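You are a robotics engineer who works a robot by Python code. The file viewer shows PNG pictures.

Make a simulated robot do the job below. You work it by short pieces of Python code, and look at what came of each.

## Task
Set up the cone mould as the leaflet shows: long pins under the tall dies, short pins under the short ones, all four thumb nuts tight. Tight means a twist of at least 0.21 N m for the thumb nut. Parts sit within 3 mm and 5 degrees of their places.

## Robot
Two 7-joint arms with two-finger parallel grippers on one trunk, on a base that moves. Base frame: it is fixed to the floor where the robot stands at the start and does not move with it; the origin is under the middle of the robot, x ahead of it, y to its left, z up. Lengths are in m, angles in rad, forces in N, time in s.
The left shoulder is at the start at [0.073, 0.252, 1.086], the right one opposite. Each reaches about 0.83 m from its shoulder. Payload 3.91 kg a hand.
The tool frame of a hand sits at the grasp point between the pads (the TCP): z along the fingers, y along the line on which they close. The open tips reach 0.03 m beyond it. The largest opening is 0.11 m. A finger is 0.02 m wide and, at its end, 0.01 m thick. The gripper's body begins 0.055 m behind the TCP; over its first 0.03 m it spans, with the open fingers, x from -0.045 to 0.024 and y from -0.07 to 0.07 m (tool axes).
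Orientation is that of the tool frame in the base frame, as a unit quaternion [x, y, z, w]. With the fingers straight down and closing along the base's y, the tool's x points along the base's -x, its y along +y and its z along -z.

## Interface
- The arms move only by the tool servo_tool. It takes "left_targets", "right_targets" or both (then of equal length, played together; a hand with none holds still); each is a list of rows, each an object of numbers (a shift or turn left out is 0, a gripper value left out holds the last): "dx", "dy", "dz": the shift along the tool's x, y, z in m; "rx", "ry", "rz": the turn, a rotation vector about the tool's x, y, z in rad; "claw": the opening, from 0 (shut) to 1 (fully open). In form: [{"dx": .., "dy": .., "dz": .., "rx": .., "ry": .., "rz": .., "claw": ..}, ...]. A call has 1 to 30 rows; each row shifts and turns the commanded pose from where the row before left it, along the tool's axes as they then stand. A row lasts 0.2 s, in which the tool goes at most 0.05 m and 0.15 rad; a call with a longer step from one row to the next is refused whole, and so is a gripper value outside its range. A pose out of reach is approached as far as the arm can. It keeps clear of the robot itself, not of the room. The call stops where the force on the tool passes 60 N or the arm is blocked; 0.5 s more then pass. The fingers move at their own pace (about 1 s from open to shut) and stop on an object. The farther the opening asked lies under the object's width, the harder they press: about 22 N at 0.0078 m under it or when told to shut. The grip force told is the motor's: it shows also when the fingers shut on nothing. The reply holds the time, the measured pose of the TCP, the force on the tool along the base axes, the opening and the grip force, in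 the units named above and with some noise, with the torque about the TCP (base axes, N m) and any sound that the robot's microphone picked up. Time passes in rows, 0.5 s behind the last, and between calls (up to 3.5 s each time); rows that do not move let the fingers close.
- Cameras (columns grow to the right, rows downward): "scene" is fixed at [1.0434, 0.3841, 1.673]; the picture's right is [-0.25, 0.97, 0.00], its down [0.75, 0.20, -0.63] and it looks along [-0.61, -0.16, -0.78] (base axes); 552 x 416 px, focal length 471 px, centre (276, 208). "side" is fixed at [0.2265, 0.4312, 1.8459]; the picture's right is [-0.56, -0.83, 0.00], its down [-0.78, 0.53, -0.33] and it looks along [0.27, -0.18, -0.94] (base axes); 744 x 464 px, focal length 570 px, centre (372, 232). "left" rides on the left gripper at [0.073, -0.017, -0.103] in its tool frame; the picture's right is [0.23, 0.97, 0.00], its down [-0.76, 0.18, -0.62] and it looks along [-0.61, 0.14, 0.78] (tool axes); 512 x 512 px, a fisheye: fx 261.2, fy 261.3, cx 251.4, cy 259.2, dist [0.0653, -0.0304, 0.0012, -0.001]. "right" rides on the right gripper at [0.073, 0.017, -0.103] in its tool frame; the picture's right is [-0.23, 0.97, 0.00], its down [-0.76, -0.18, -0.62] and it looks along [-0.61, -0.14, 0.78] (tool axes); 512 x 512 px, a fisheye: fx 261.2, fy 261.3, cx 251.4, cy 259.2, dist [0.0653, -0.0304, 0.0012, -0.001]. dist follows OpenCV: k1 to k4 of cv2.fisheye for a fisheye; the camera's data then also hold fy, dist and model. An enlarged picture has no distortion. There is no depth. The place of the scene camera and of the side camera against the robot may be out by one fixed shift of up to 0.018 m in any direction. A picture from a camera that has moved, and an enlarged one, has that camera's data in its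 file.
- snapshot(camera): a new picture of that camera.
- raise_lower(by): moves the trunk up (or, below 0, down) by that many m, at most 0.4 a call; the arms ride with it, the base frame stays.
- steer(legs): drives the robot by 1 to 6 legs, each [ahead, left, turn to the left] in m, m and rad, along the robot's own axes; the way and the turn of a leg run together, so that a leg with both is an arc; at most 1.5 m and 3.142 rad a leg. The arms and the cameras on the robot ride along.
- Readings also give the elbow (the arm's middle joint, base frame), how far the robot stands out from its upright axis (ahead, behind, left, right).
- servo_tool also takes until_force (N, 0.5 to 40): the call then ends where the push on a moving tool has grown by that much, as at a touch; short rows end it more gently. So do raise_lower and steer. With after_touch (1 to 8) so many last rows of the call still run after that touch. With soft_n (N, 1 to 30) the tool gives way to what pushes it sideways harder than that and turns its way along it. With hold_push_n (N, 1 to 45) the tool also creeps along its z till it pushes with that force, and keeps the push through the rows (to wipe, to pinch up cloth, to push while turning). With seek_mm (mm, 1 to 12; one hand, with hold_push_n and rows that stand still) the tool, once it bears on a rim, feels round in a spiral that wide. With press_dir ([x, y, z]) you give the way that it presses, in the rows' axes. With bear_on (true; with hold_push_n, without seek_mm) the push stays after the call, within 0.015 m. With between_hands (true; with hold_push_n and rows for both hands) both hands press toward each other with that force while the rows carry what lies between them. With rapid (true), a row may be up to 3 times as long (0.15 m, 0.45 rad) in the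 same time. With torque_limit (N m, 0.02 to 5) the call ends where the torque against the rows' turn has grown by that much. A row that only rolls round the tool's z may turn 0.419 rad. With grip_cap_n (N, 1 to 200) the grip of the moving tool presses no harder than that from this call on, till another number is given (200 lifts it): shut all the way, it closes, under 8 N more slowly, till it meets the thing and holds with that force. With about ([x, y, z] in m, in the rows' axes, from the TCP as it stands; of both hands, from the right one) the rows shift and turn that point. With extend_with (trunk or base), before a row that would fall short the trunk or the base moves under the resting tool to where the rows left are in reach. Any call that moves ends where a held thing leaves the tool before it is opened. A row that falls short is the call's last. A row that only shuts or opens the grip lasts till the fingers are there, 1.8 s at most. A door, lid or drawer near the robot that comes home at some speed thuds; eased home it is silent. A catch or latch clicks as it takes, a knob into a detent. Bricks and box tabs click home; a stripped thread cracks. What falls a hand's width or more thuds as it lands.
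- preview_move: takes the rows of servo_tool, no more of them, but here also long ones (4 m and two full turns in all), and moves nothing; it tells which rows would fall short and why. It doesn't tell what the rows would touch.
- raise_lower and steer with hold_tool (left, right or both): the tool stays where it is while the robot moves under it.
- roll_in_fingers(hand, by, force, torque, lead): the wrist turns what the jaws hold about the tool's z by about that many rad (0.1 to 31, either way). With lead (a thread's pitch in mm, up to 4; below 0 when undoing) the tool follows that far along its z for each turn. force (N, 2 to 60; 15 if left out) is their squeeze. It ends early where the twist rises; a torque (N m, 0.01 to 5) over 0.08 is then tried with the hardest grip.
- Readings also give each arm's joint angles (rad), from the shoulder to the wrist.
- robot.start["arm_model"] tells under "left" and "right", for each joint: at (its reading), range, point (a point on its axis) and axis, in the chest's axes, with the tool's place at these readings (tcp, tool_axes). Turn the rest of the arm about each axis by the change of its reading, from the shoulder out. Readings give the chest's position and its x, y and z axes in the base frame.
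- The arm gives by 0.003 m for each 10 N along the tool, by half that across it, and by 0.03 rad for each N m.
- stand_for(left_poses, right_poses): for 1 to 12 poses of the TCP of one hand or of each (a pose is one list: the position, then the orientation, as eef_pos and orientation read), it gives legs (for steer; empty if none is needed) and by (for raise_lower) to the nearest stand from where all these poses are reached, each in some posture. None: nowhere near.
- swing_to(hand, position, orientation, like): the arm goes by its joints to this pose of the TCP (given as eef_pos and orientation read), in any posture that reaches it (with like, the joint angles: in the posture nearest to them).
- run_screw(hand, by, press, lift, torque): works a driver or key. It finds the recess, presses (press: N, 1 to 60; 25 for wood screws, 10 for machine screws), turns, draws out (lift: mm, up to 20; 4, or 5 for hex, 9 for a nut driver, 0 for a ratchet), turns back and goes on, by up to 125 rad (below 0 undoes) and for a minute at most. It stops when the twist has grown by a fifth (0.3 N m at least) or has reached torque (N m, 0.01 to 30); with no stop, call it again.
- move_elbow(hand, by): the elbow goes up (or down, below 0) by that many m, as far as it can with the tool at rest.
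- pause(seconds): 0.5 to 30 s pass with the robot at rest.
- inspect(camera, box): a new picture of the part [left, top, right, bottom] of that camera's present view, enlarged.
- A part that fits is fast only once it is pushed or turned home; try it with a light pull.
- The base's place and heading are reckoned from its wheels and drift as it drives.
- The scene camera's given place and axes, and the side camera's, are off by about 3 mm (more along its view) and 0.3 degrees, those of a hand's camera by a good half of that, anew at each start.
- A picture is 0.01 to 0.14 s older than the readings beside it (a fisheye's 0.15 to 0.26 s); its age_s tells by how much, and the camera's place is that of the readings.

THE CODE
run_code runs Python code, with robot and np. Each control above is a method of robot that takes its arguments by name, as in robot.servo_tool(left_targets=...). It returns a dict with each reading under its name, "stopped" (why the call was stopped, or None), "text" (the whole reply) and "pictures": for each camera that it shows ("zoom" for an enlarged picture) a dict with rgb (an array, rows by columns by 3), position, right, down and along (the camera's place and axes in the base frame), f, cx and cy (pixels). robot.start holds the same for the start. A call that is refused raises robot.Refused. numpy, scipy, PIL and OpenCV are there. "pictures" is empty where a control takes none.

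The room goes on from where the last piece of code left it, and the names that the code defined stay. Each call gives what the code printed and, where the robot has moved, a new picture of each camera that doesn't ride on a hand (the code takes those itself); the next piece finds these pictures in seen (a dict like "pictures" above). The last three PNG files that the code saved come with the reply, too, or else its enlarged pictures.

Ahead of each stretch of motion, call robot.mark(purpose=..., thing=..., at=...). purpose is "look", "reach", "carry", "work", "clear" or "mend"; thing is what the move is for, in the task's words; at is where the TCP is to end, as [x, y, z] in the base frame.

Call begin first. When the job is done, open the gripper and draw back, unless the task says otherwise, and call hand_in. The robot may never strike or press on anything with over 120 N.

Request:
begin()

```text
The code runs in /workdir/runs/start0.
time_s: 0.0
left_eef_pos: [0.3883, 0.3265, 1.1051]
left_orientation: [-0.002, 1.0, 0.0, 0.0]
left_contact_force: [-0.2, 0.5, -0.3]
left_torque: [0.03, 0.01, -0.01]
left_gripper_width: 0.1098
left_finger_force: 0.1
left_joint angles: [0.216, 2.119, 0.74, 2.047, 2.196, -1.623, 0.784]
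left_elbow: [0.1565, 0.5248, 1.2624]
right_eef_pos: [0.3651, 0.0225, 1.149]
right_orientation: [0.0, 1.0, 0.0, 0.0]
right_contact_force: [-0.5, 0.0, 0.4]
right_torque: [0.0, -0.01, -0.01]
right_gripper_width: 0.1098
right_finger_force: 0.2
right_joint angles: [2.405, 0.077, -1.094, 1.676, 1.955, -2.011, 1.758]
right_elbow: [0.3885, -0.2526, 1.1995]
trunk travel left (down, up): [-0.35, 0.164]
robot x, y, heading: [-0.0017, -0.0016, 0.005]
stands out: [0.455, 0.306, 0.605, 0.322]
chest position: [0.0562, 0.0002, 1.0966]
chest axes: [[0.8595, 0.0, -0.5112], [0.0, 1.0, 0.0], [0.5112, 0.0, 0.8595]]
at 0 s; pictures: scene, side
```

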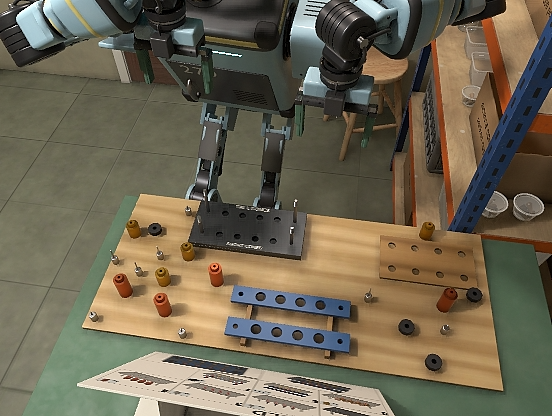

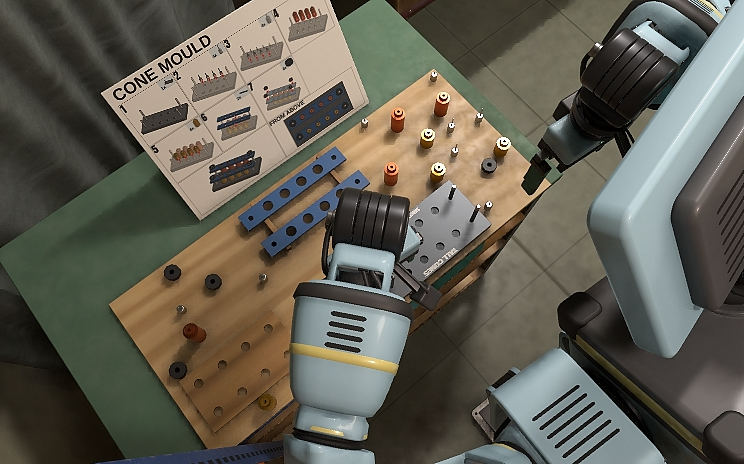

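```python
from PIL import Image
def save(p,name):
    Image.fromarray(p['rgb']).save(name)
r=robot.inspect(camera='side',box=[95,0,375,225])
print(r['pictures'].keys())
p=r['pictures']['zoom']; print(p['rgb'].shape, {k:v for k,v in p.items() if k!='rgb'})
save(p,'a.png')
print(robot.start.keys())
print({k:v for k,v in robot.start.items() if k not in('pictures','text')})
```

```text
dict_keys(['zoom'])
(464, 744, 3) {'position': array([0.2265, 0.4312, 1.8459]), 'right': array([-0.5563, -0.831 ,  0.    ]), 'down': array([-0.7848,  0.5254, -0.3288]), 'along': array([ 0.2732, -0.1829, -0.9444]), 'f': 1175.1, 'cx': 654.5, 'cy': 478.4, 'age_s': 0.111}
dict_keys(['stopped', 'text', 'time_s', 'left_eef_pos', 'left_orientation', 'left_contact_force', 'left_torque', 'left_gripper_width', 'left_finger_force', 'left_joint angles', 'left_elbow', 'right_eef_pos', 'right_orientation', 'right_contact_force', 'right_torque', 'right_gripper_width', 'right_finger_force', 'right_joint angles', 'right_elbow', 'trunk travel left (down, up)', 'robot x, y, heading', 'stands out', 'chest position', 'chest axes', 'pictures', 'arm_model'])
{'stopped': None, 'time_s': 0.0, 'left_eef_pos': [0.3883, 0.3265, 1.1051], 'left_orientation': [-0.002, 1.0, 0.0, 0.0], 'left_contact_force': [-0.2, 0.5, -0.3], 'left_torque': [0.03, 0.01, -0.01], 'left_gripper_width': 0.1098, 'left_finger_force': 0.1, 'left_joint angles': [0.216, 2.119, 0.74, 2.047, 2.196, -1.623, 0.784], 'left_elbow': [0.1565, 0.5248, 1.2624], 'right_eef_pos': [0.3651, 0.0225, 1.149], 'right_orientation': [0.0, 1.0, 0.0, 0.0], 'right_contact_force': [-0.5, 0.0, 0.4], 'right_torque': [0.0, -0.01, -0.01], 'right_gripper_width': 0.1098, 'right_finger_force': 0.2, 'right_joint angles': [2.405, 0.077, -1.094, 1.676, 1.955, -2.011, 1.758], 'right_elbow':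 [0.3885, -0.2526, 1.1995], 'trunk travel left (down, up)': [-0.35, 0.164], 'robot x, y, heading': [-0.0017, -0.0016, 0.005], 'stands out': [0.455, 0.306, 0.605, 0.322], 'chest position': [0.0562, 0.0002, 1.0966], 'chest axes': [[0.8595, 0.0, -0.5112], [0.0, 1.0, 0.0], [0.5112, 0.0, 0.8595]], 'arm_model': {'left': {'at': [0.21694, 2.1197, 0.74072, 2.04814, 2.19562, -1.62263, 0.78453], 'range': [[-1.15192, 2.96706], [-0.40143, 2.56563], [-2.56563, 2.56563], [0.03491, 2.51327], [-2.86234, 2.86234], [-2.00713, 2.00713], [-3.00197, 3.00197]], 'point': [[0.02, 0.182, 0.0], [0.02, 0.252, 0.0], [0.0088, 0.3372, 0.0509], [0.0005, 0.5254, 0.1912], [0.0629, 0.474, 0.2547], [0.1844, 0.3268, 0.3396], [0.2126, 0.3268, 0.2923]], 'axis': [[0.0, -1.0, 0.0], [0.9765, 0.0, 0.2153], [0.1123, -0.8531, -0.5095], [0.7946, 0.385, -0.4695], [-0.5816, 0.7046, -0.4065], [-0.6062, -0.7086, -0.361], [-0.5116, -0.0001, 0.8592]], 'slides': [False, False, False, False, False, False, False], 'tcp': [0.2816, 0.3268, 0.1763], 'tool_axes': [[-0.8592, -0.0013, -0.5116], [-0.0011, 1.0, -0.0006], [0.5116, 0.0001, -0.8592]]}, 'right': {'at': [2.40559, 0.07697, -1.0945, 1.67569, 1.95425, -2.00992, 1.7579], 'range': [[-1.15192, 2.96706], [-0.40143, 2.56563], [-2.56563, 2.56563], [0.03491, 2.51327], [-2.86234, 2.86234], [-2.00713, 2.00713], [-3.00197, 3.00197]], 'point': [[0.02, -0.182, 0.0], [0.02, -0.252, 0.0], [0.0868, -0.2597, 0.0738], [0.234, -0.251, 0.2567], [0.2174, -0.1631, 0.3073], [0.1417, 0.0226, 0.3656], [0.1698, 0.0226, 0.3183]], 'axis': [[0.0, -1.0, 0.0], [0.7411, 0.0, -0.6714], [0.6694, -0.0769, 0.7389], [-0.6823, -0.4572, 0.5705], [-0.3625, 0.8892, 0.2791], [0.8441, 0.1862, 0.5028], [0.5118, 0.0001, -0.8591]], 'slides': [False, False, False, False, False, False, False], 'tcp': [0.2389, 0.0227, 0.2024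], 'tool_axes': [[-0.8591, -0.0002, -0.5118], [-0.0002, 1.0, 0.0], [0.5118, 0.0001, -0.8591]]}}}
at 0 s; pictures: a.png
```

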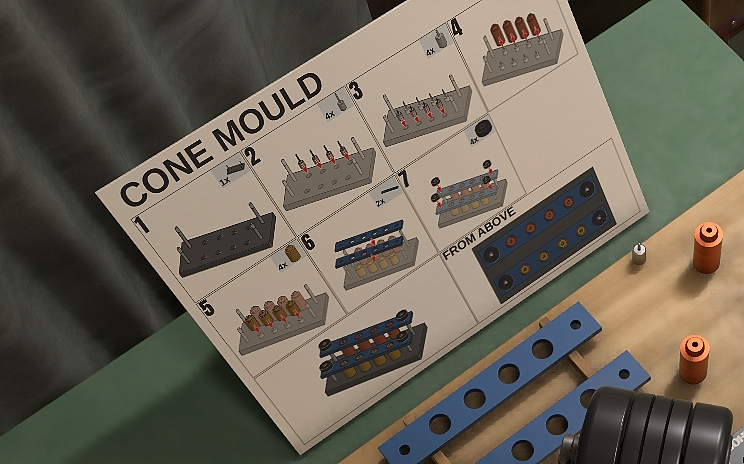

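```python
def zoom(cam,box,name=None):
    p=robot.inspect(camera=cam,box=box)['pictures']['zoom']
    if name: save(p,name)
    return p
zoom('side',[115,60,245,141],'a.png')
zoom('side',[205,0,335,81],'b.png')
zoom('side',[160,100,290,200],'c.png')
```

```text
at 0 s; pictures: a.png, b.png, c.png
```

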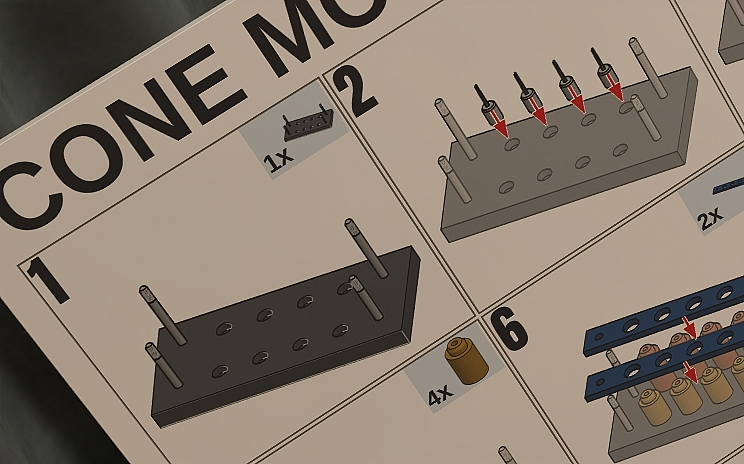

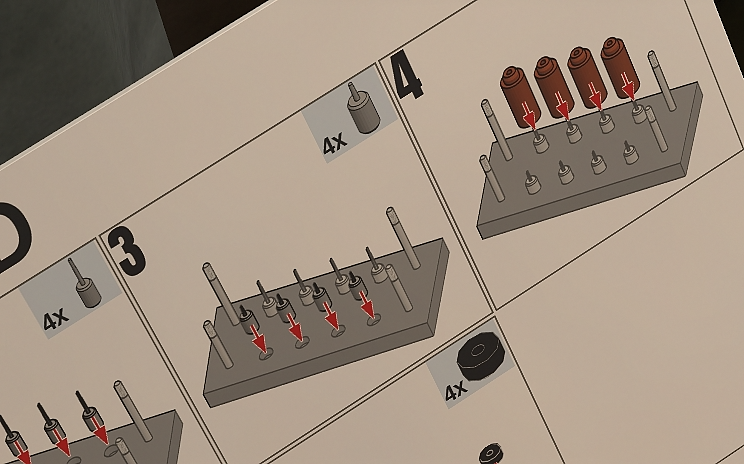

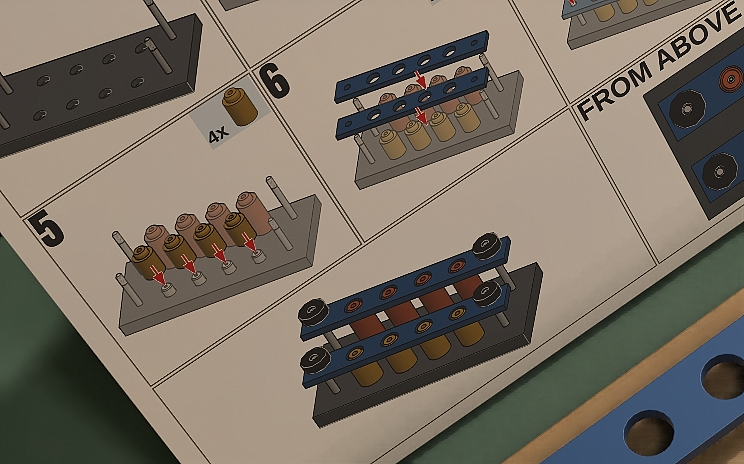

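```python
zoom('side',[250,60,370,150],'a.png')
zoom('side',[345,55,545,200],'b.png')
zoom('scene',[80,195,250,345],'c.png')
```

```text
at 0 s; pictures: a.png, b.png, c.png
```

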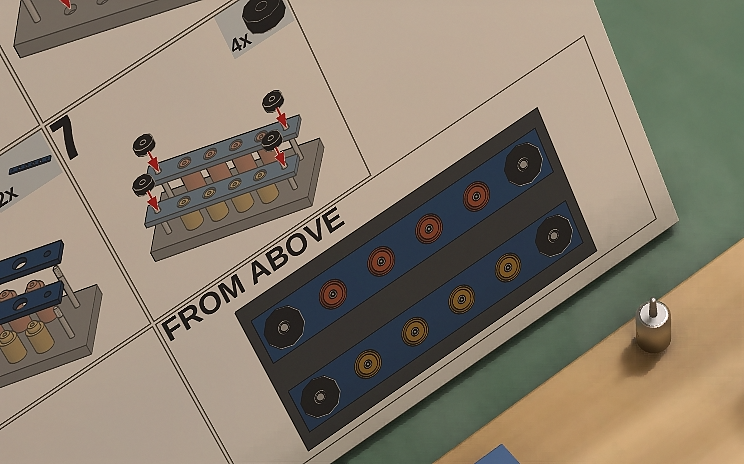

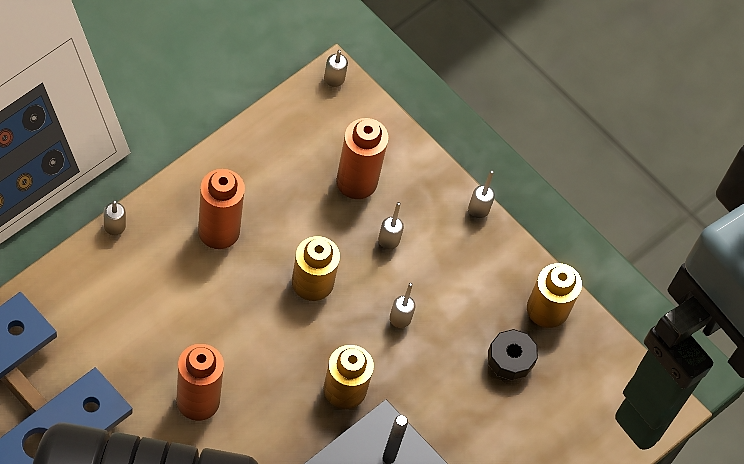

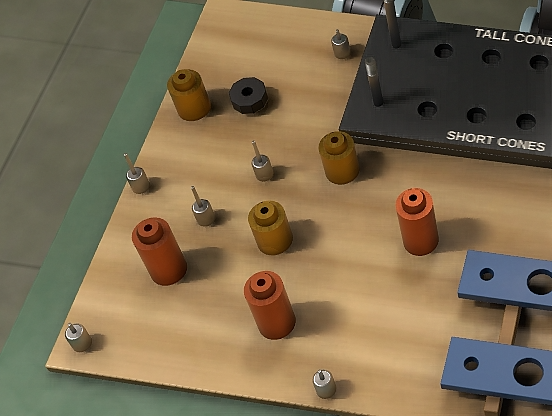

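```python
zoom('scene',[175,185,320,275],'a.png')
zoom('scene',[215,275,385,365],'b.png')
zoom('scene',[355,210,505,390],'c.png')
```

```text
at 0 s; pictures: a.png, b.png, c.png
```

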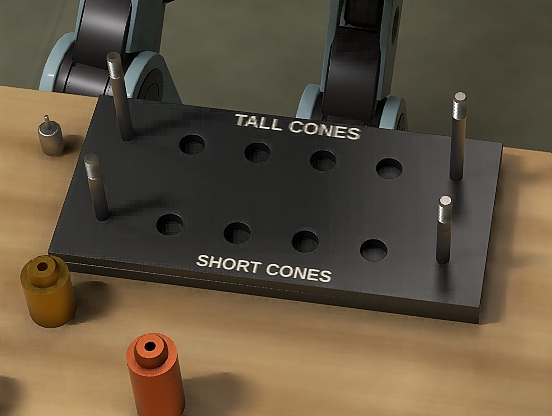

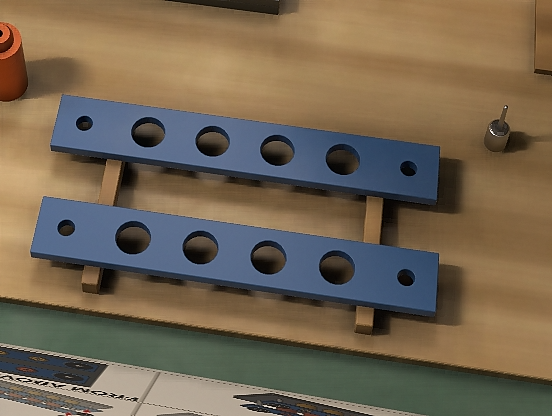

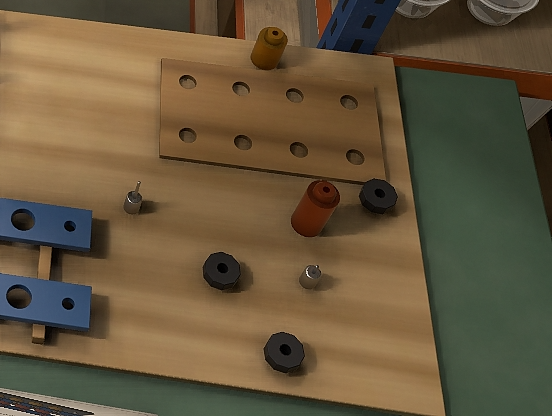

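```python
for c in ['left','right']:
    p=robot.snapshot(camera=c)['pictures'][c]
    print({k:v for k,v in p.items() if k!='rgb'})
    save(p,c+'.png')
zoom('side',[150,250,310,430],'c.png')
```

```text
{'position': array([0.3137, 0.3104, 1.2054]), 'right': array([-2.272e-01,  9.739e-01,  8.000e-04]), 'down': array([0.7622, 0.1773, 0.6226]), 'along': array([ 0.6061,  0.142 , -0.7825]), 'f': 261.2, 'cx': 251.4, 'cy': 259.2, 'fy': 261.3, 'dist': array([ 0.0653, -0.0304,  0.0012, -0.001 ]), 'model': 'fisheye', 'age_s': 0.205}
{'position': array([0.2937, 0.0393, 1.2502]), 'right': array([2.275e-01, 9.738e-01, 4.000e-04]), 'down': array([ 0.7612, -0.1781,  0.6235]), 'along': array([ 0.6073, -0.1416, -0.7817]), 'f': 261.2, 'cx': 251.4, 'cy': 259.2, 'fy': 261.3, 'dist': array([ 0.0653, -0.0304,  0.0012, -0.001 ]), 'model': 'fisheye', 'age_s': 0.223}
at 0 s; pictures: left.png, right.png, c.png
```

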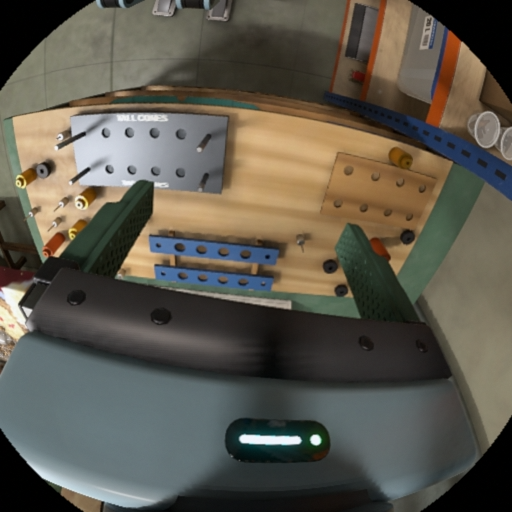

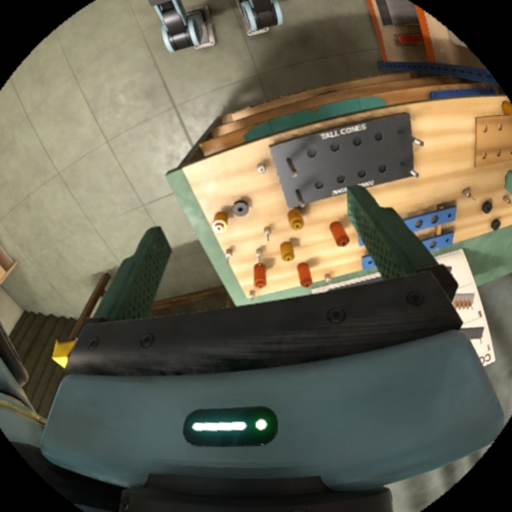

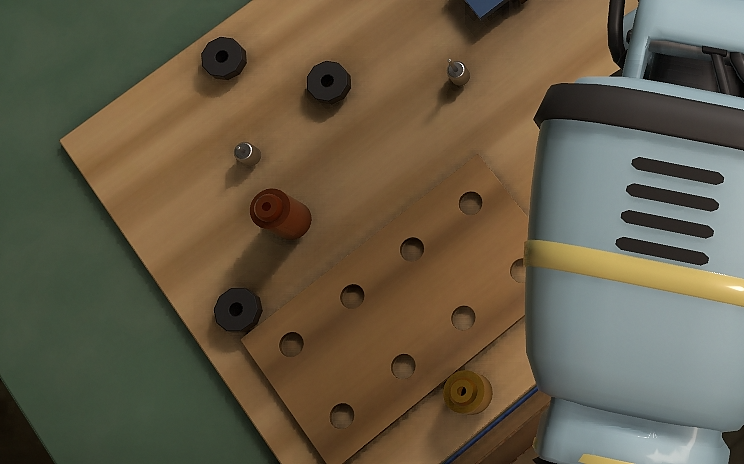

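```python
import cv2, pickle
Z={}
Z['L_plate']=zoom('left',[50,60,240,250],'a.png')
Z['R_plate']=zoom('right',[255,80,435,260],'b.png')
Z['side_plate']=zoom('side',[390,170,530,290],'c.png')
for k in Z: print(k,Z[k]['rgb'].shape,{a:b for a,b in Z[k].items() if a!='rgb'})
def ray(p,u,v):
    if p.get('model')=='fisheye':
        K=np.array([[p['f'],0,p['cx']],[0,p['fy'],p['cy']],[0,0,1.]])
        x,y=cv2.fisheye.undistortPoints(np.array([[[u,v]]],float),K,np.array(p['dist'],float))[0,0]
    else:
        x=(u-p['cx'])/p['f']; y=(v-p['cy'])/p['f']
    d=np.array(p['right'])*x+np.array(p['down'])*y+np.array(p['along'])
    return np.array(p['position'],float),d/np.linalg.norm(d)
def proj(p,X):
    X=np.atleast_2d(np.array(X,float))-np.array(p['position'])
    c=np.stack([X@p['right'],X@p['down'],X@p['along']],1)
    if p.get('model')=='fisheye':
        r=np.hypot(c[:,0],c[:,1]); th=np.arctan2(r,c[:,2]); k=p['dist']
        td=th*(1+k[0]*th**2+k[1]*th**4+k[2]*th**6+k[3]*th**8)
        return np.stack([p['cx']+p['f']*td*c[:,0]/r,p['cy']+p['fy']*td*c[:,1]/r],1)
    return np.stack([p['cx']+p['f']*c[:,0]/c[:,2],p['cy']+p['f']*c[:,1]/c[:,2]],1)
def onz(p,u,v,z):
    o,d=ray(p,u,v); return o+d*(z-o[2])/d[2]
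def tri(obs):
    A=np.zeros((3,3));b=np.zeros(3);R=[]
    for p,u,v in obs:
        o,d=ray(p,u,v);M=np.eye(3)-np.outer(d,d);A+=M;b+=M@o;R.append((o,M))
    X=np.linalg.solve(A,b)
    return X,[round(1000*np.linalg.norm(M@(X-o)),1) for o,M in R]
```

```text
L_plate (512, 512, 3) {'position': array([0.3137, 0.3104, 1.2054]), 'right': array([-2.272e-01,  9.739e-01,  8.000e-04]), 'down': array([0.7622, 0.1773, 0.6226]), 'along': array([ 0.6061,  0.142 , -0.7825]), 'f': 430.8, 'cx': 530.5, 'cy': 525.7, 'age_s': 0.205}
R_plate (512, 512, 3) {'position': array([0.2937, 0.0393, 1.2502]), 'right': array([2.275e-01, 9.738e-01, 4.000e-04]), 'down': array([ 0.7612, -0.1781,  0.6235]), 'along': array([ 0.6073, -0.1416, -0.7817]), 'f': 519.6, 'cx': -7.5, 'cy': 508.3, 'age_s': 0.223}
side_plate (464, 744, 3) {'position': array([0.2265, 0.4312, 1.8459]), 'right': array([-0.5563, -0.831 ,  0.    ]), 'down': array([-0.7848,  0.5254, -0.3288]), 'along': array([ 0.2732, -0.1829, -0.9444]), 'f': 2203.3, 'cx': 31.7, 'cy': 239.7, 'age_s': 0.111}
at 0 s; pictures: a.png, b.png, c.png
```

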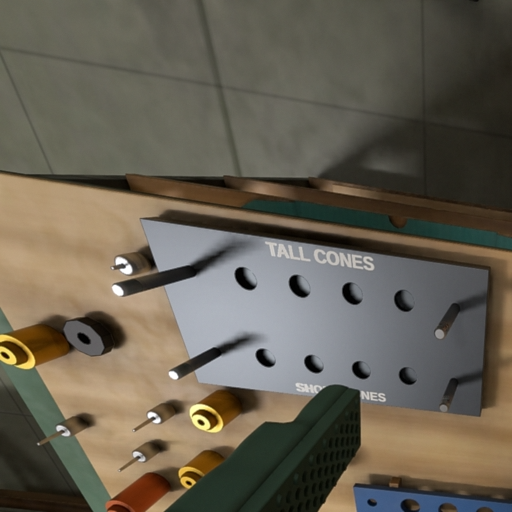

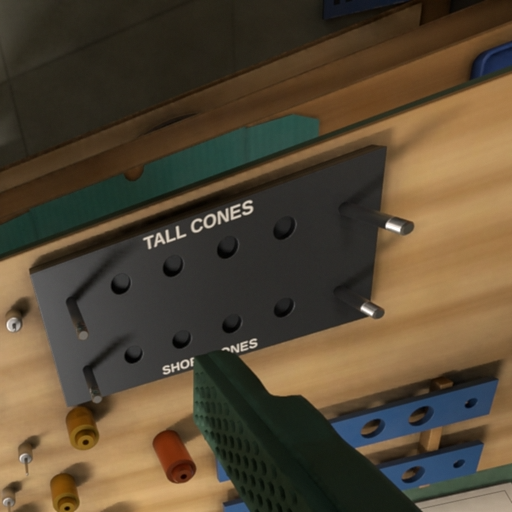

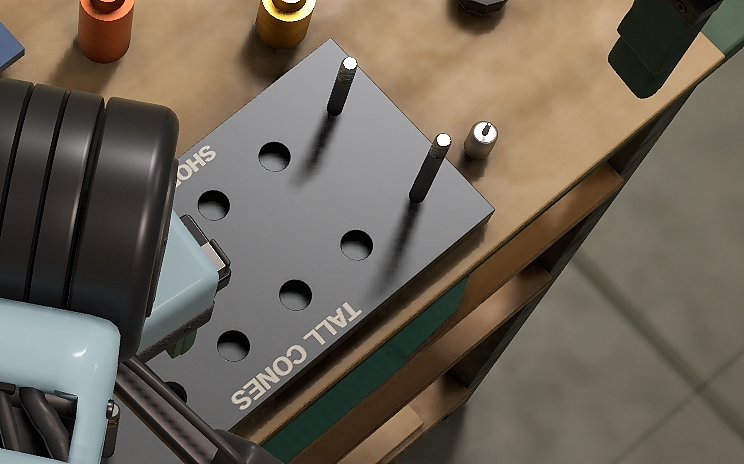

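```python
Z['sc_plate']=zoom('scene',[175,185,320,275],'a.png')
L=Z['L_plate'];R=Z['R_plate'];S=Z['side_plate'];C=Z['sc_plate']
F={
'T1':[(L,245.5,278),(R,120.5,284),(C,191.5,144.5),(S,356.5,245)],
'T2':[(L,299,286),(R,172.5,265.5),(C,257,152.5),(S,295.5,295)],
'T3':[(L,352,293.5),(R,227.5,247),(C,323,160.5),(S,233,346)],
'T4':[(L,404,300.5),(R,285,227.5),(C,389,168.5)],
'S1':[(L,265,357.5),(R,133.5,354.5),(C,170,224.5),(S,274.5,156.5)],
'S2':[(L,313,363.5),(R,181.5,339),(C,237,233),(S,213.5,205.5)],
'S3':[(L,360.5,369.5),(R,231.5,323.5),(C,305,241.5)],
'S4':[(L,407,375.5),(R,284,307),(C,373.5,250.5)],
'stT0':[(L,118,289.5),(R,84.5,334.5),(C,113,56),(S,443,140)],
'stS0':[(L,174,374.5),(R,98,399),(C,91,156),(S,349.5,64)],
'stT5':[(L,439.5,334.5),(R,408,227.5),(C,460.5,97)],
'stS5':[(L,443.5,408.5),(R,379,313),(C,445.5,201)],
'cornerA':[(L,140,218.5),(R,29,273),(C,100,96),(S,494.5,210)],
'cornerB':[(L,489,269),(R,385.5,152),(C,503,143)],
}
for k,o in F.items():
    print(k,tri(o[:2]),tri(o))
```

```text
T1 (array([0.4234998 , 0.10968416, 0.82814614]), [np.float64(4.4), np.float64(4.4)]) (array([0.42508039, 0.10690118, 0.83144083]), [np.float64(7.9), np.float64(2.8), np.float64(4.2), np.float64(4.8)])
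T2 (array([0.41962372, 0.14911113, 0.82756961]), [np.float64(4.0), np.float64(4.0)]) (array([0.42094498, 0.14643845, 0.83159474]), [np.float64(7.5), np.float64(2.2), np.float64(3.9), np.float64(4.7)])
T3 (array([0.41579654, 0.18910867, 0.8273713 ]), [np.float64(4.1), np.float64(4.1)]) (array([0.41690292, 0.18627841, 0.83201244]), [np.float64(7.6), np.float64(2.1), np.float64(3.8), np.float64(4.5)])
T4 (array([0.41172048, 0.2291752 , 0.82737185]), [np.float64(4.3), np.float64(4.3)]) (array([0.41112527, 0.22631325, 0.83091136]), [np.float64(5.9), np.float64(4.0), np.float64(4.6)])
S1 (array([0.48291066, 0.11566366, 0.82846744]), [np.float64(4.1), np.float64(4.1)]) (array([0.48450656, 0.11304344, 0.83116103]), [np.float64(7.4), np.float64(2.6), np.float64(3.6), np.float64(5.1)])
S2 (array([0.47899015, 0.15506944, 0.8278276 ]), [np.float64(3.9), np.float64(3.9)]) (array([0.48030146, 0.15250037, 0.83109994]), [np.float64(7.3), np.float64(2.3), np.float64(3.7), np.float64(5.0)])
S3 (array([0.47539831, 0.19476614, 0.82703837]), [np.float64(4.0), np.float64(4.0)]) (array([0.47447976, 0.19240007, 0.83002666]), [np.float64(5.4), np.float64(3.8), np.float64(4.3)])
S4 (array([0.47139572, 0.23466048, 0.82708159]), [np.float64(4.0), np.float64(4.0)]) (array([0.47043778, 0.23206706, 0.83022162]), [np.float64(5.4), np.float64(3.7), np.float64(4.2)])
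stT0 (array([0.42684308, 0.07094801, 0.90373006]), [np.float64(4.1), np.float64(4.1)]) (array([0.42923136, 0.06751987, 0.90480064]), [np.float64(7.3), np.float64(3.6), np.float64(4.0), np.float64(5.0)])
stS0 (array([0.4866653 , 0.07662501, 0.8848864 ]), [np.float64(4.0), np.float64(4.0)]) (array([0.48854605, 0.07367702, 0.88683118]), [np.float64(7.2), np.float64(3.1), np.float64(4.0), np.float64(5.1)])
stT5 (array([0.40861264, 0.26892921, 0.89926722]), [np.float64(3.5), np.float64(3.5)]) (array([0.40728574, 0.2657369 , 0.90392964]), [np.float64(5.3), np.float64(3.2), np.float64(3.9)])
stS5 (array([0.4688588 , 0.27506805, 0.88038609]), [np.float64(3.1), np.float64(3.1)]) (array([0.46658795, 0.27174863, 0.88555975]), [np.float64(5.0), np.float64(2.8), np.float64(3.9)])
cornerA (array([0.40033983, 0.04248151, 0.82757371]), [np.float64(3.9), np.float64(3.9)]) (array([0.40227852, 0.03972846, 0.83001481]), [np.float64(7.3), np.float64(2.9), np.float64(3.9), np.float64(5.0)])
cornerB (array([0.37738226, 0.29083993, 0.82616047]), [np.float64(6.5), np.float64(6.5)]) (array([0.37641834, 0.28720603, 0.83233961]), [np.float64(7.9), np.float64(6.2), np.float64(4.0)])
at 0 s; pictures: a.png
```

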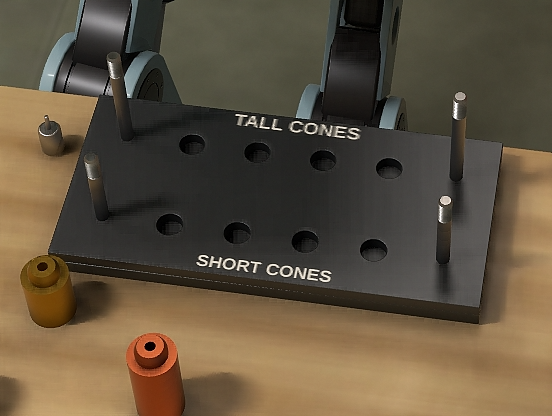

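```python
BASE={c:robot.start['pictures'][c] for c in ['scene','side']}
for c in ['left','right']: BASE[c]=robot.snapshot(camera=c)['pictures'][c]
Z['sc_a']=zoom('scene',[100,235,192,304],'a.png')
Z['sc_b']=zoom('scene',[120,190,212,259],'b.png')
Z['sd_a']=zoom('side',[405,105,529,182],'c.png')
for c in ['left','right']: print({k:v for k,v in BASE[c].items() if k!='rgb'})
```

```text
{'position': array([0.3137, 0.3104, 1.2054]), 'right': array([-2.272e-01,  9.739e-01,  8.000e-04]), 'down': array([0.7622, 0.1773, 0.6226]), 'along': array([ 0.6061,  0.142 , -0.7825]), 'f': 261.2, 'cx': 251.4, 'cy': 259.2, 'fy': 261.3, 'dist': array([ 0.0653, -0.0304,  0.0012, -0.001 ]), 'model': 'fisheye', 'age_s': 0.205}
{'position': array([0.2937, 0.0393, 1.2502]), 'right': array([2.275e-01, 9.738e-01, 4.000e-04]), 'down': array([ 0.7612, -0.1781,  0.6235]), 'along': array([ 0.6073, -0.1416, -0.7817]), 'f': 261.2, 'cx': 251.4, 'cy': 259.2, 'fy': 261.3, 'dist': array([ 0.0653, -0.0304,  0.0012, -0.001 ]), 'model': 'fisheye', 'age_s': 0.223}
at 0 s; pictures: a.png, b.png, c.png
```

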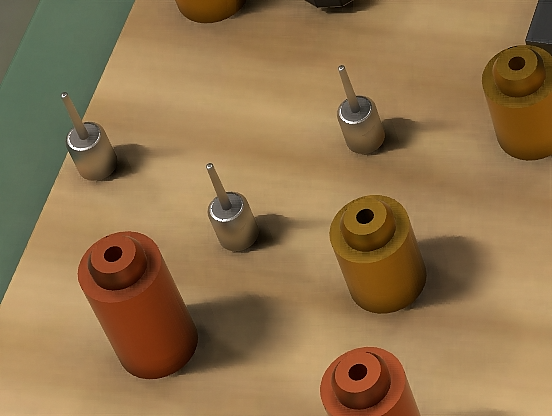

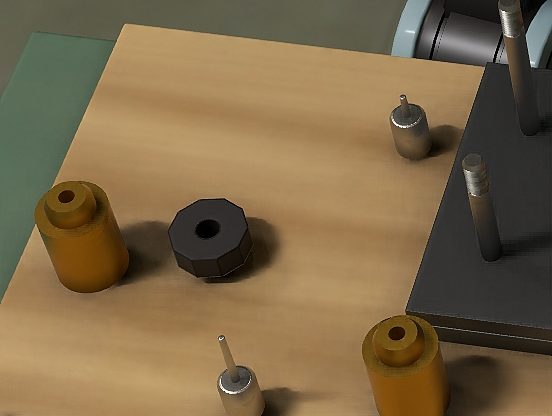

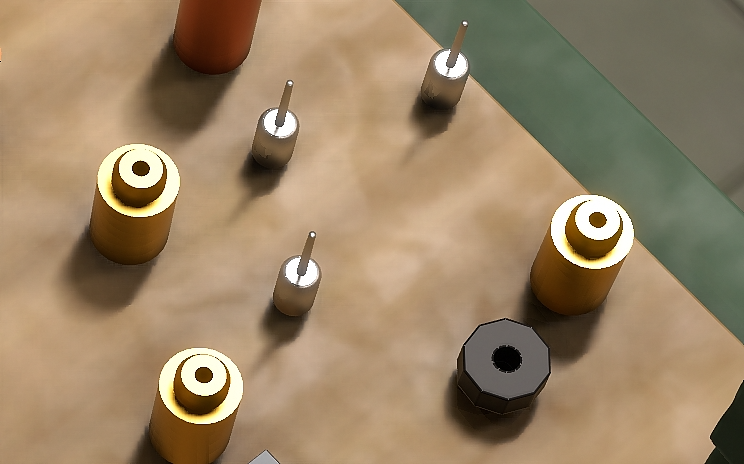

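```python
Z['L_left']=zoom('left',[285,130,445,300],'a.png')
Z['R_parts']=zoom('right',[205,150,355,305],'b.png')
Z['sd_bars']=zoom('side',[230,135,390,265],'c.png')
```

```text
at 0 s; pictures: a.png, b.png, c.png
```

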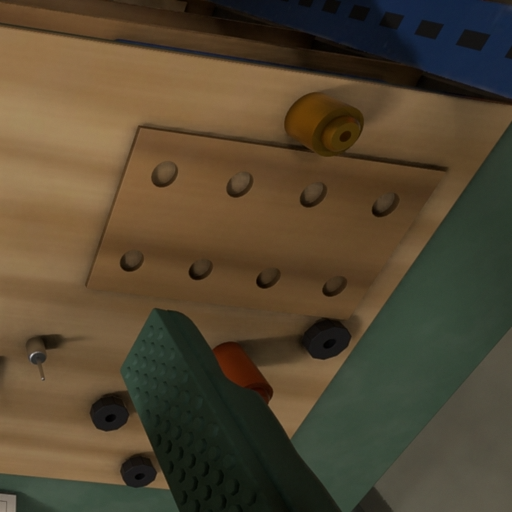

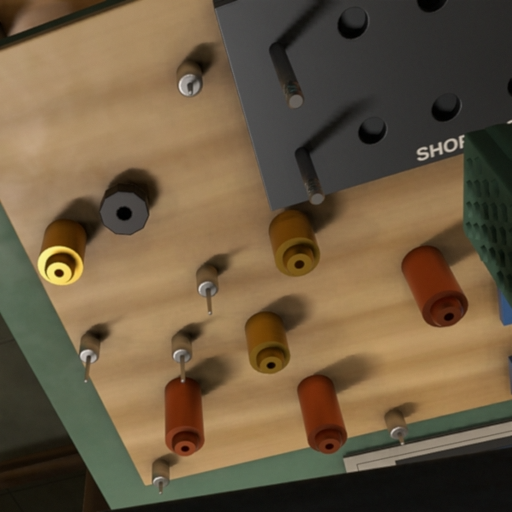

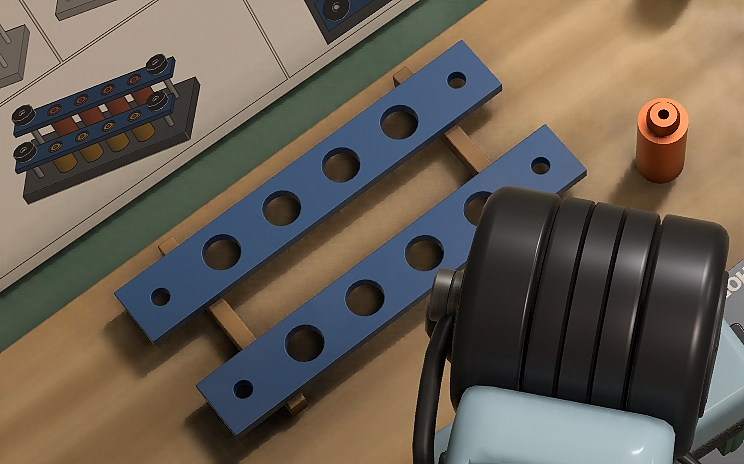

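```python
from scipy.spatial.transform import Rotation as Rot
from scipy.optimize import least_squares
def tag(p,c): p['cam']=c; return p
for k in Z: Z[k]['cam']={'L':'left','R':'right','si':'side','sd':'side','sc':'scene'}[k[:2] if k[0]=='s' else k[0]]
A=tag(zoom('side',[345,55,545,200]),'side');B=tag(zoom('scene',[80,195,250,345]),'scene');Rp=Z['R_parts']
Cl=tag(zoom('scene',[355,210,505,390]),'scene');Sl=tag(zoom('side',[150,250,310,430]),'side');Ll=Z['L_left']
Cb=tag(zoom('scene',[215,275,385,365]),'scene');Sb=Z['sd_bars']
F.update({
'Y1':[(A,562.5,275.5),(B,181.5,76),(Rp,58.5,272.5)],
'Y2':[(A,319.5,249),(B,266,210.5),(Rp,270.5,365)],
'Y3':[(A,352,358.5),(B,334.5,139.5),(Rp,299,264)],
'R1':[(A,368,129),(B,149.5,227.5),(Rp,186,447)],
'R2':[(A,223,180.5),(B,261,282),(Rp,329,445)],
'R3':[(A,201,357.5),(B,416,197.5),(Rp,449,316.5)],
'N1':[(A,514.5,351),(B,248,92),(Rp,124,213),(L,84,337)],
'L1':[(A,491,172),(B,126,155),(Rp,86,380)],
'L2':[(A,399,203),(B,194,187),(Rp,183,380)],
'L3':[(A,410,284),(B,254,142),(Rp,210,313)],
's1':[(A,338.5,51),(B,71.5,324),(Rp,161,492)],
's2':[(A,114,202),(B,321,371),(Rp,403,443)],
's3':[(S,487,124),(B,337,29),(Rp,190,94)],
'Y4':[(Cl,275,33),(Sl,461.5,391),(Ll,345,136)],
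'R4':[(Cl,325.5,188),(Sl,266.5,206.5)],
'N2':[(Cl,378.5,194),(Sl,236,309.5),(Ll,329,341)],
'N3':[(Cl,221,268),(Sl,328,81),(Ll,110,418)],
'N4':[(Cl,285,349.5),(Sl,222,56.5),(Ll,140,475)],
'L4':[(Cl,139,182),(Sl,449,59),(Ll,43.5,379)],
's4':[(Cl,317,265),(Sl,241,150)],
'W11':[(Cl,187,81.5),(Ll,164.5,174)],
'W12':[(Cl,240.5,88),(Ll,240,184),(Sl,463,317.5)][:2],
'W13':[(Cl,294.5,95),(Ll,313.5,194)],
'W14':[(Cl,349,102),(Ll,385.5,203.5),(Sl,342,415.5)],
'W21':[(Cl,187.5,135),(Ll,132,260),(Sl,470,203)],
'W22':[(Cl,243,142.5),(Ll,200.5,269),(Sl,411.5,249)],
'W23':[(Cl,299,149.5),(Ll,268,277.5),(Sl,352,296)],
'W24':[(Cl,355,157),(Ll,334.5,286),(Sl,291,344)],
'B1a':[(Cb,84.5,123),(Sb,540,165.5),(L,372.5,502.5)],
'B1b':[(Cb,408.5,168.5),(Sb,243,389),(R,471,402.5)],
'B2a':[(Cb,66,228),(Sb,456.5,80)],
'B2b':[(Cb,406,277.5),(Sb,160,297),(R,458,464)],
})
F.pop('cornerB')
CAMS=['scene','side','left','right']
def corr(p,c6):
    q=dict(p);Rm=Rot.from_rotvec(c6[3:]).as_matrix()
    q['position']=np.array(p['position'])+c6[:3]
    for k in('right','down','along'):q[k]=Rm@np.array(p[k])
    return q
names=list(F);X0=np.array([tri(F[k])[0] for k in names])
def res(v):
    cc={c:v[6*i:6*i+6] for i,c in enumerate(CAMS)};sh=v[24:27];X=v[27:].reshape(-1,3);r=[]
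    cache={}
    for k,x in zip(names,X):
        for p,u,w in F[k]:
            if id(p) not in cache: cache[id(p)]=corr(p,cc[p['cam']])
            r+=list((proj(cache[id(p)],x)[0]-[u,w])/0.7)
    for c in CAMS[:2]: r+=list((cc[c][:3]-sh)/0.003)+list(cc[c][3:]/0.005)
    for c in CAMS[2:]: r+=list(cc[c][:3]/0.0017)+list(cc[c][3:]/0.003)
    r+=list(sh/0.01)
    P=dict(zip(names,X))
    r.append((np.linalg.norm(P['T1']-P['T4'])-0.12)/0.0003)
    for a in ['T2','T3','T4','S1','S2','S3','S4']: r.append((P[a][2]-P['T1'][2])/0.0002)
    for a,b in [('Y1','Y4'),('Y2','Y4'),('R1','R4'),('R2','R4'),('N1','N2'),('N1','N4'),('N1','N3')]: r.append((P[a][2]-P[b][2])/0.0003)
    return np.array(r)
s=least_squares(res,np.r_[np.zeros(27),X0.ravel()],loss='soft_l1',x_scale=1e-3)
np.set_printoptions(precision=4,suppress=True,linewidth=150)
for i,c in enumerate(CAMS): print(c,s.x[6*i:6*i+3]*1000,np.degrees(s.x[6*i+3:6*i+6]))
print('rms',np.sqrt(np.mean(s.fun**2)),np.abs(s.fun).max())
P0=dict(zip(names,s.x[27:].reshape(-1,3)))
CC0={c:s.x[6*i:6*i+6].copy() for i,c in enumerate(CAMS)}
for k in names: print(k,P0[k])
```

```text
scene [ 0.7849  3.8792 -0.5154] [ 0.1417 -0.0503 -0.1566]
side [ 0.6969  2.7046 -3.9281] [ 0.1069  0.3226 -0.0496]
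left [ 3.6375 -0.0102 -1.3363] [-0.1402 -0.1885  0.0434]
right [-3.9343 -0.0766  1.4643] [0.0189 0.0181 0.0749]
rms 0.5767219160751881 3.787692568225794
T1 [0.424  0.11   0.8284]
T2 [0.4199 0.1496 0.8284]
T3 [0.4159 0.1896 0.8284]
T4 [0.4118 0.2294 0.8284]
S1 [0.4835 0.1162 0.8284]
S2 [0.4793 0.1558 0.8284]
S3 [0.4754 0.1955 0.8284]
S4 [0.4714 0.2353 0.8284]
stT0 [0.4282 0.0706 0.9023]
stS0 [0.4874 0.077  0.8847]
stT5 [0.4079 0.2691 0.9019]
stS5 [0.4674 0.2751 0.8838]
cornerA [0.4011 0.0427 0.8271]
Y1 [ 0.5185 -0.0733  0.853 ]
Y2 [0.6156 0.0388 0.8529]
Y3 [0.5448 0.0653 0.8529]
R1 [ 0.6588 -0.0267  0.8707]
R2 [0.6789 0.0671 0.8706]
R3 [0.5887 0.1456 0.8711]
N1 [ 0.5023 -0.0303  0.8259]
L1 [ 0.5988 -0.0796  0.8556]
L2 [ 0.6124 -0.0184  0.8566]
L3 [0.5643 0.0086 0.8567]
s1 [ 0.7291 -0.0594  0.8413]
s2 [0.718  0.1213 0.8412]
s3 [0.4358 0.0235 0.8431]
Y4 [0.3588 0.5589 0.8529]
R4 [0.5284 0.6042 0.8707]
N2 [0.4924 0.6617 0.8258]
N3 [0.5977 0.5339 0.826 ]
N4 [0.6551 0.5883 0.8259]
L4 [0.5528 0.4544 0.8572]
s4 [0.5827 0.6065 0.8397]
W11 [0.4091 0.4884 0.8175]
W12 [0.4039 0.5381 0.8176]
W13 [0.3989 0.5879 0.8172]
W14 [0.394  0.6375 0.8169]
W21 [0.4685 0.4948 0.8168]
W22 [0.4638 0.5445 0.8167]
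W23 [0.4588 0.594  0.8169]
W24 [0.4539 0.6436 0.817 ]
B1a [0.6147 0.2067 0.8324]
B1b [0.5949 0.4051 0.8322]
B2a [0.6834 0.2164 0.8315]
B2b [0.6635 0.4152 0.8319]
at 0 s; pictures: 029_zoom.png, 030_zoom.png, 031_zoom.png
```

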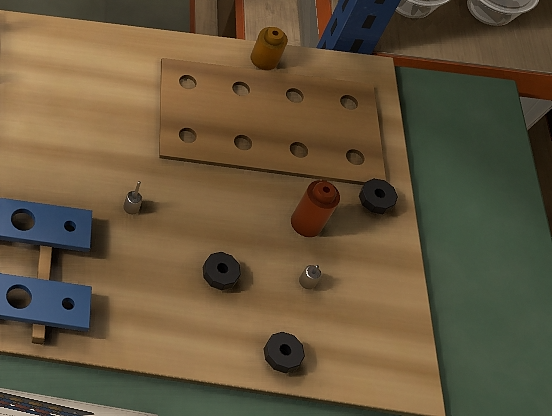

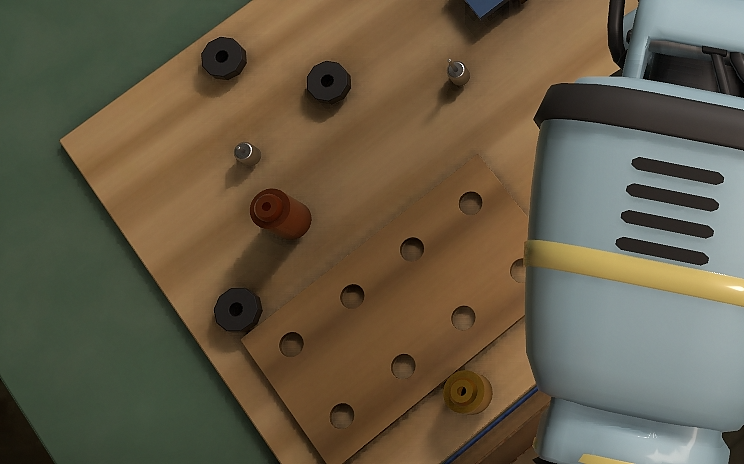

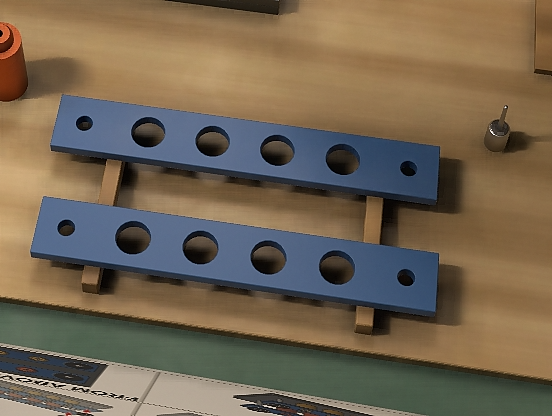

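```python
from scipy.ndimage import map_coordinates, gaussian_filter
def fixcam(p,c): 
    q=corr(p,CC0[c]); q['cam']=c; return q
def zoom_at(cam,X,mag=6,base=None):
    b=base if base is not None else BASE[cam]
    H,W=b['rgb'].shape[:2]
    u,v=proj(b,X)[0]; w=W/mag/2; h=H/mag/2
    u=min(max(u,w),W-w); v=min(max(v,h),H-h)
    p=robot.inspect(camera=cam,box=[int(round(u-w)),int(round(v-h)),int(round(u+w)),int(round(v+h))])['pictures']['zoom']
    p['cam']=cam
    return p
def circ(c,r,n=72,a0=0,a1=2*np.pi):
    t=np.linspace(a0,a1,n); return np.array(c)+r*np.stack([np.cos(t),np.sin(t),0*t],1)
def overlay(p,curves,center=None,half=100,k=3,gamma=1.0):
    im=p['rgb']
    if gamma!=1: im=(255*(im/255.)**gamma).astype(np.uint8)
    if center is None: x0=y0=0; sub=im
    else:
        u,v=proj(p,center)[0]; x0=int(u-half);y0=int(v-half)
        M=np.float32([[1,0,-x0],[0,1,-y0]]); sub=cv2.warpAffine(im,M,(2*half,2*half))
    sub=cv2.resize(sub,None,fx=k,fy=k,interpolation=cv2.INTER_CUBIC)
    for cv in curves:
        uv=(proj(p,cv)-[x0,y0]+0.5)*k-0.5
        for a in uv[::2]: 
            if np.all(np.isfinite(a)) and np.abs(a).max()<1e4: cv2.circle(sub,(int(round(a[0])),int(round(a[1]))),1,(0,255,0),-1)
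    return sub
def sheet(ims,name,cols=3):
    h=max(i.shape[0] for i in ims);w=max(i.shape[1] for i in ims);rows=(len(ims)+cols-1)//cols
    S_=np.zeros((rows*h,cols*w,3),np.uint8)
    for n,i in enumerate(ims): S_[n//cols*h:n//cols*h+i.shape[0],n%cols*w:n%cols*w+i.shape[1]]=i
    Image.fromarray(S_).save(name)
ZT=0.8135
def model(kind,x,y,zb):
    if kind=='L': return [circ([x,y,zb],.007),circ([x,y,zb+.020],.007),circ([x,y,zb+.043],.0015,12)]
    if kind=='s': return [circ([x,y,zb],.007),circ([x,y,zb+.020],.007),circ([x,y,zb+.028],.0015,12)]
    if kind=='Y': return [circ([x,y,zb],.013),circ([x,y,zb+.032],.013),circ([x,y,zb+.040],.008),circ([x,y,zb+.040],.003,24)]
    if kind=='R': return [circ([x,y,zb],.013),circ([x,y,zb+.050],.013),circ([x,y,zb+.058],.008),circ([x,y,zb+.058],.003,24)]
    if kind=='N': return [circ([x,y,zb],.015),circ([x,y,zb+.012],.015),circ([x,y,zb+.012],.004,24)]
ims=[]
for cam in ['scene','side']:
  for k in ['L2','s2','Y2','R2','N1']:
    x,y,z=P0[k];c=[x,y,(z+ZT)/2]
    p=fixcam(zoom_at(cam,c),cam)
    ims.append(overlay(p,model(k[0],x,y,ZT),c,half=85,k=2))
sheet(ims,'a.png',5)
```

```text
at 0 s; pictures: a.png
```

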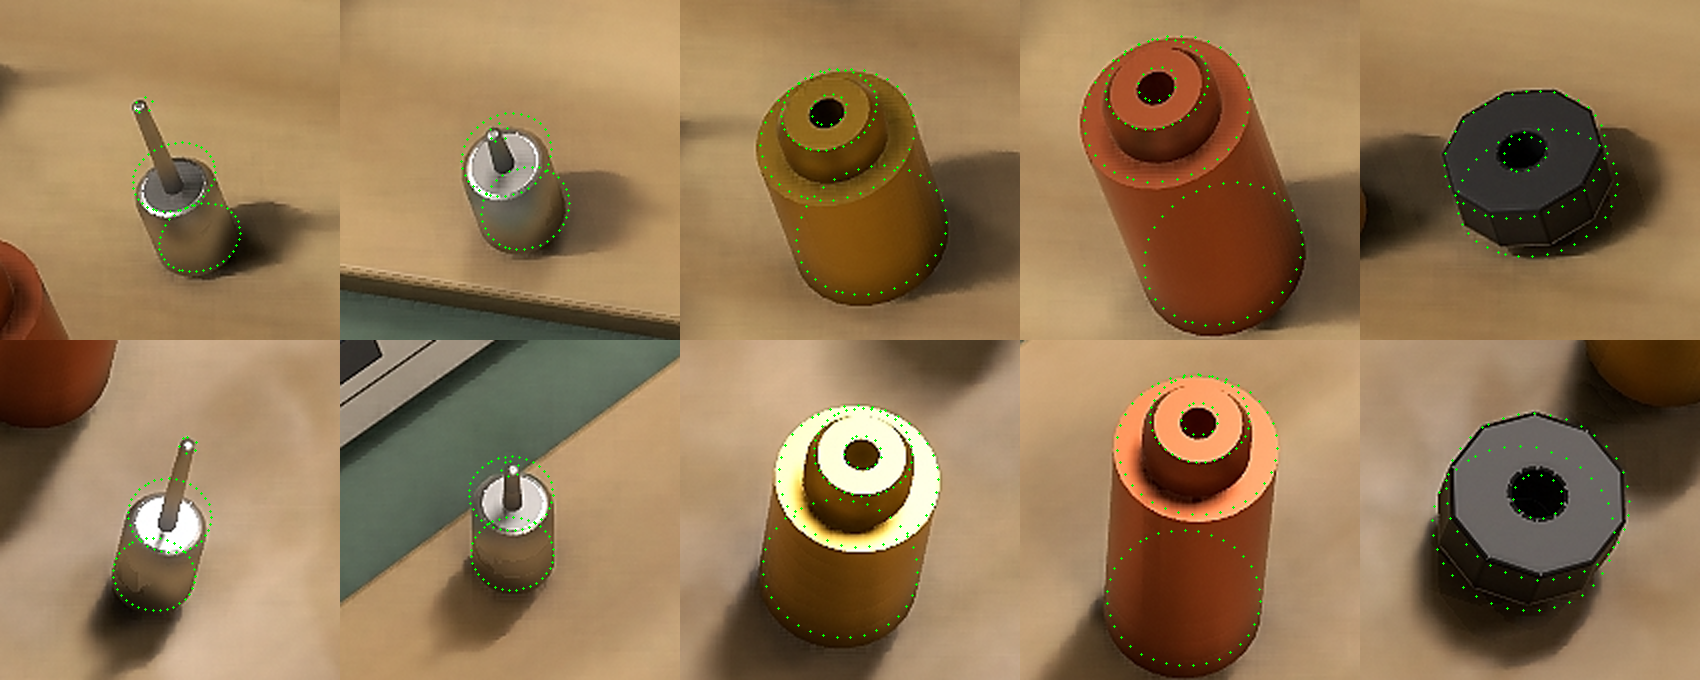

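```python
ZT=0.811
def model(kind,x,y,zb):
    if kind=='L': return [circ([x,y,zb+.001],.007),circ([x,y,zb+.020],.006),circ([x,y,zb+.046],.0012,12)]
    if kind=='s': return [circ([x,y,zb+.001],.007),circ([x,y,zb+.020],.006),circ([x,y,zb+.030],.0012,12)]
    if kind=='Y': return [circ([x,y,zb],.013),circ([x,y,zb+.034],.013),circ([x,y,zb+.042],.007),circ([x,y,zb+.042],.0027,24)]
    if kind=='R': return [circ([x,y,zb],.013),circ([x,y,zb+.052],.013),circ([x,y,zb+.060],.007),circ([x,y,zb+.060],.0027,24)]
    if kind=='N': return [circ([x,y,zb+.004],.015),circ([x,y,zb+.015],.015),circ([x,y,zb+.015],.0045,24)]
ims=[]
for cam in ['scene','side']:
  for k in ['L2','s2','Y2','R2','N1']:
    x,y,z=P0[k];c=[x,y,(z+ZT)/2]
    p=fixcam(zoom_at(cam,c),cam)
    ims.append(overlay(p,model(k[0],x,y,ZT),c,half=85,k=2))
sheet(ims,'a.png',5)
ims=[]
for cam in ['scene','side']:
  for k in ['T1','S2','stT0','stS0']:
    x,y,z=P0[k]
    p=fixcam(zoom_at(cam,P0[k]),cam)
    cv=[circ([x,y,z],.0075),circ([x,y,z-.01],.0075)] if k[0]!='s' else [circ([x,y,z],.004,36),circ([x,y,z-.014],.004,36)]
    ims.append(overlay(p,cv,P0[k],half=50,k=4,gamma=0.5))
sheet(ims,'b.png',4)
zoom('scene',[262,190,354,259],'c.png');
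```

```text
at 0 s; pictures: a.png, b.png, c.png
```

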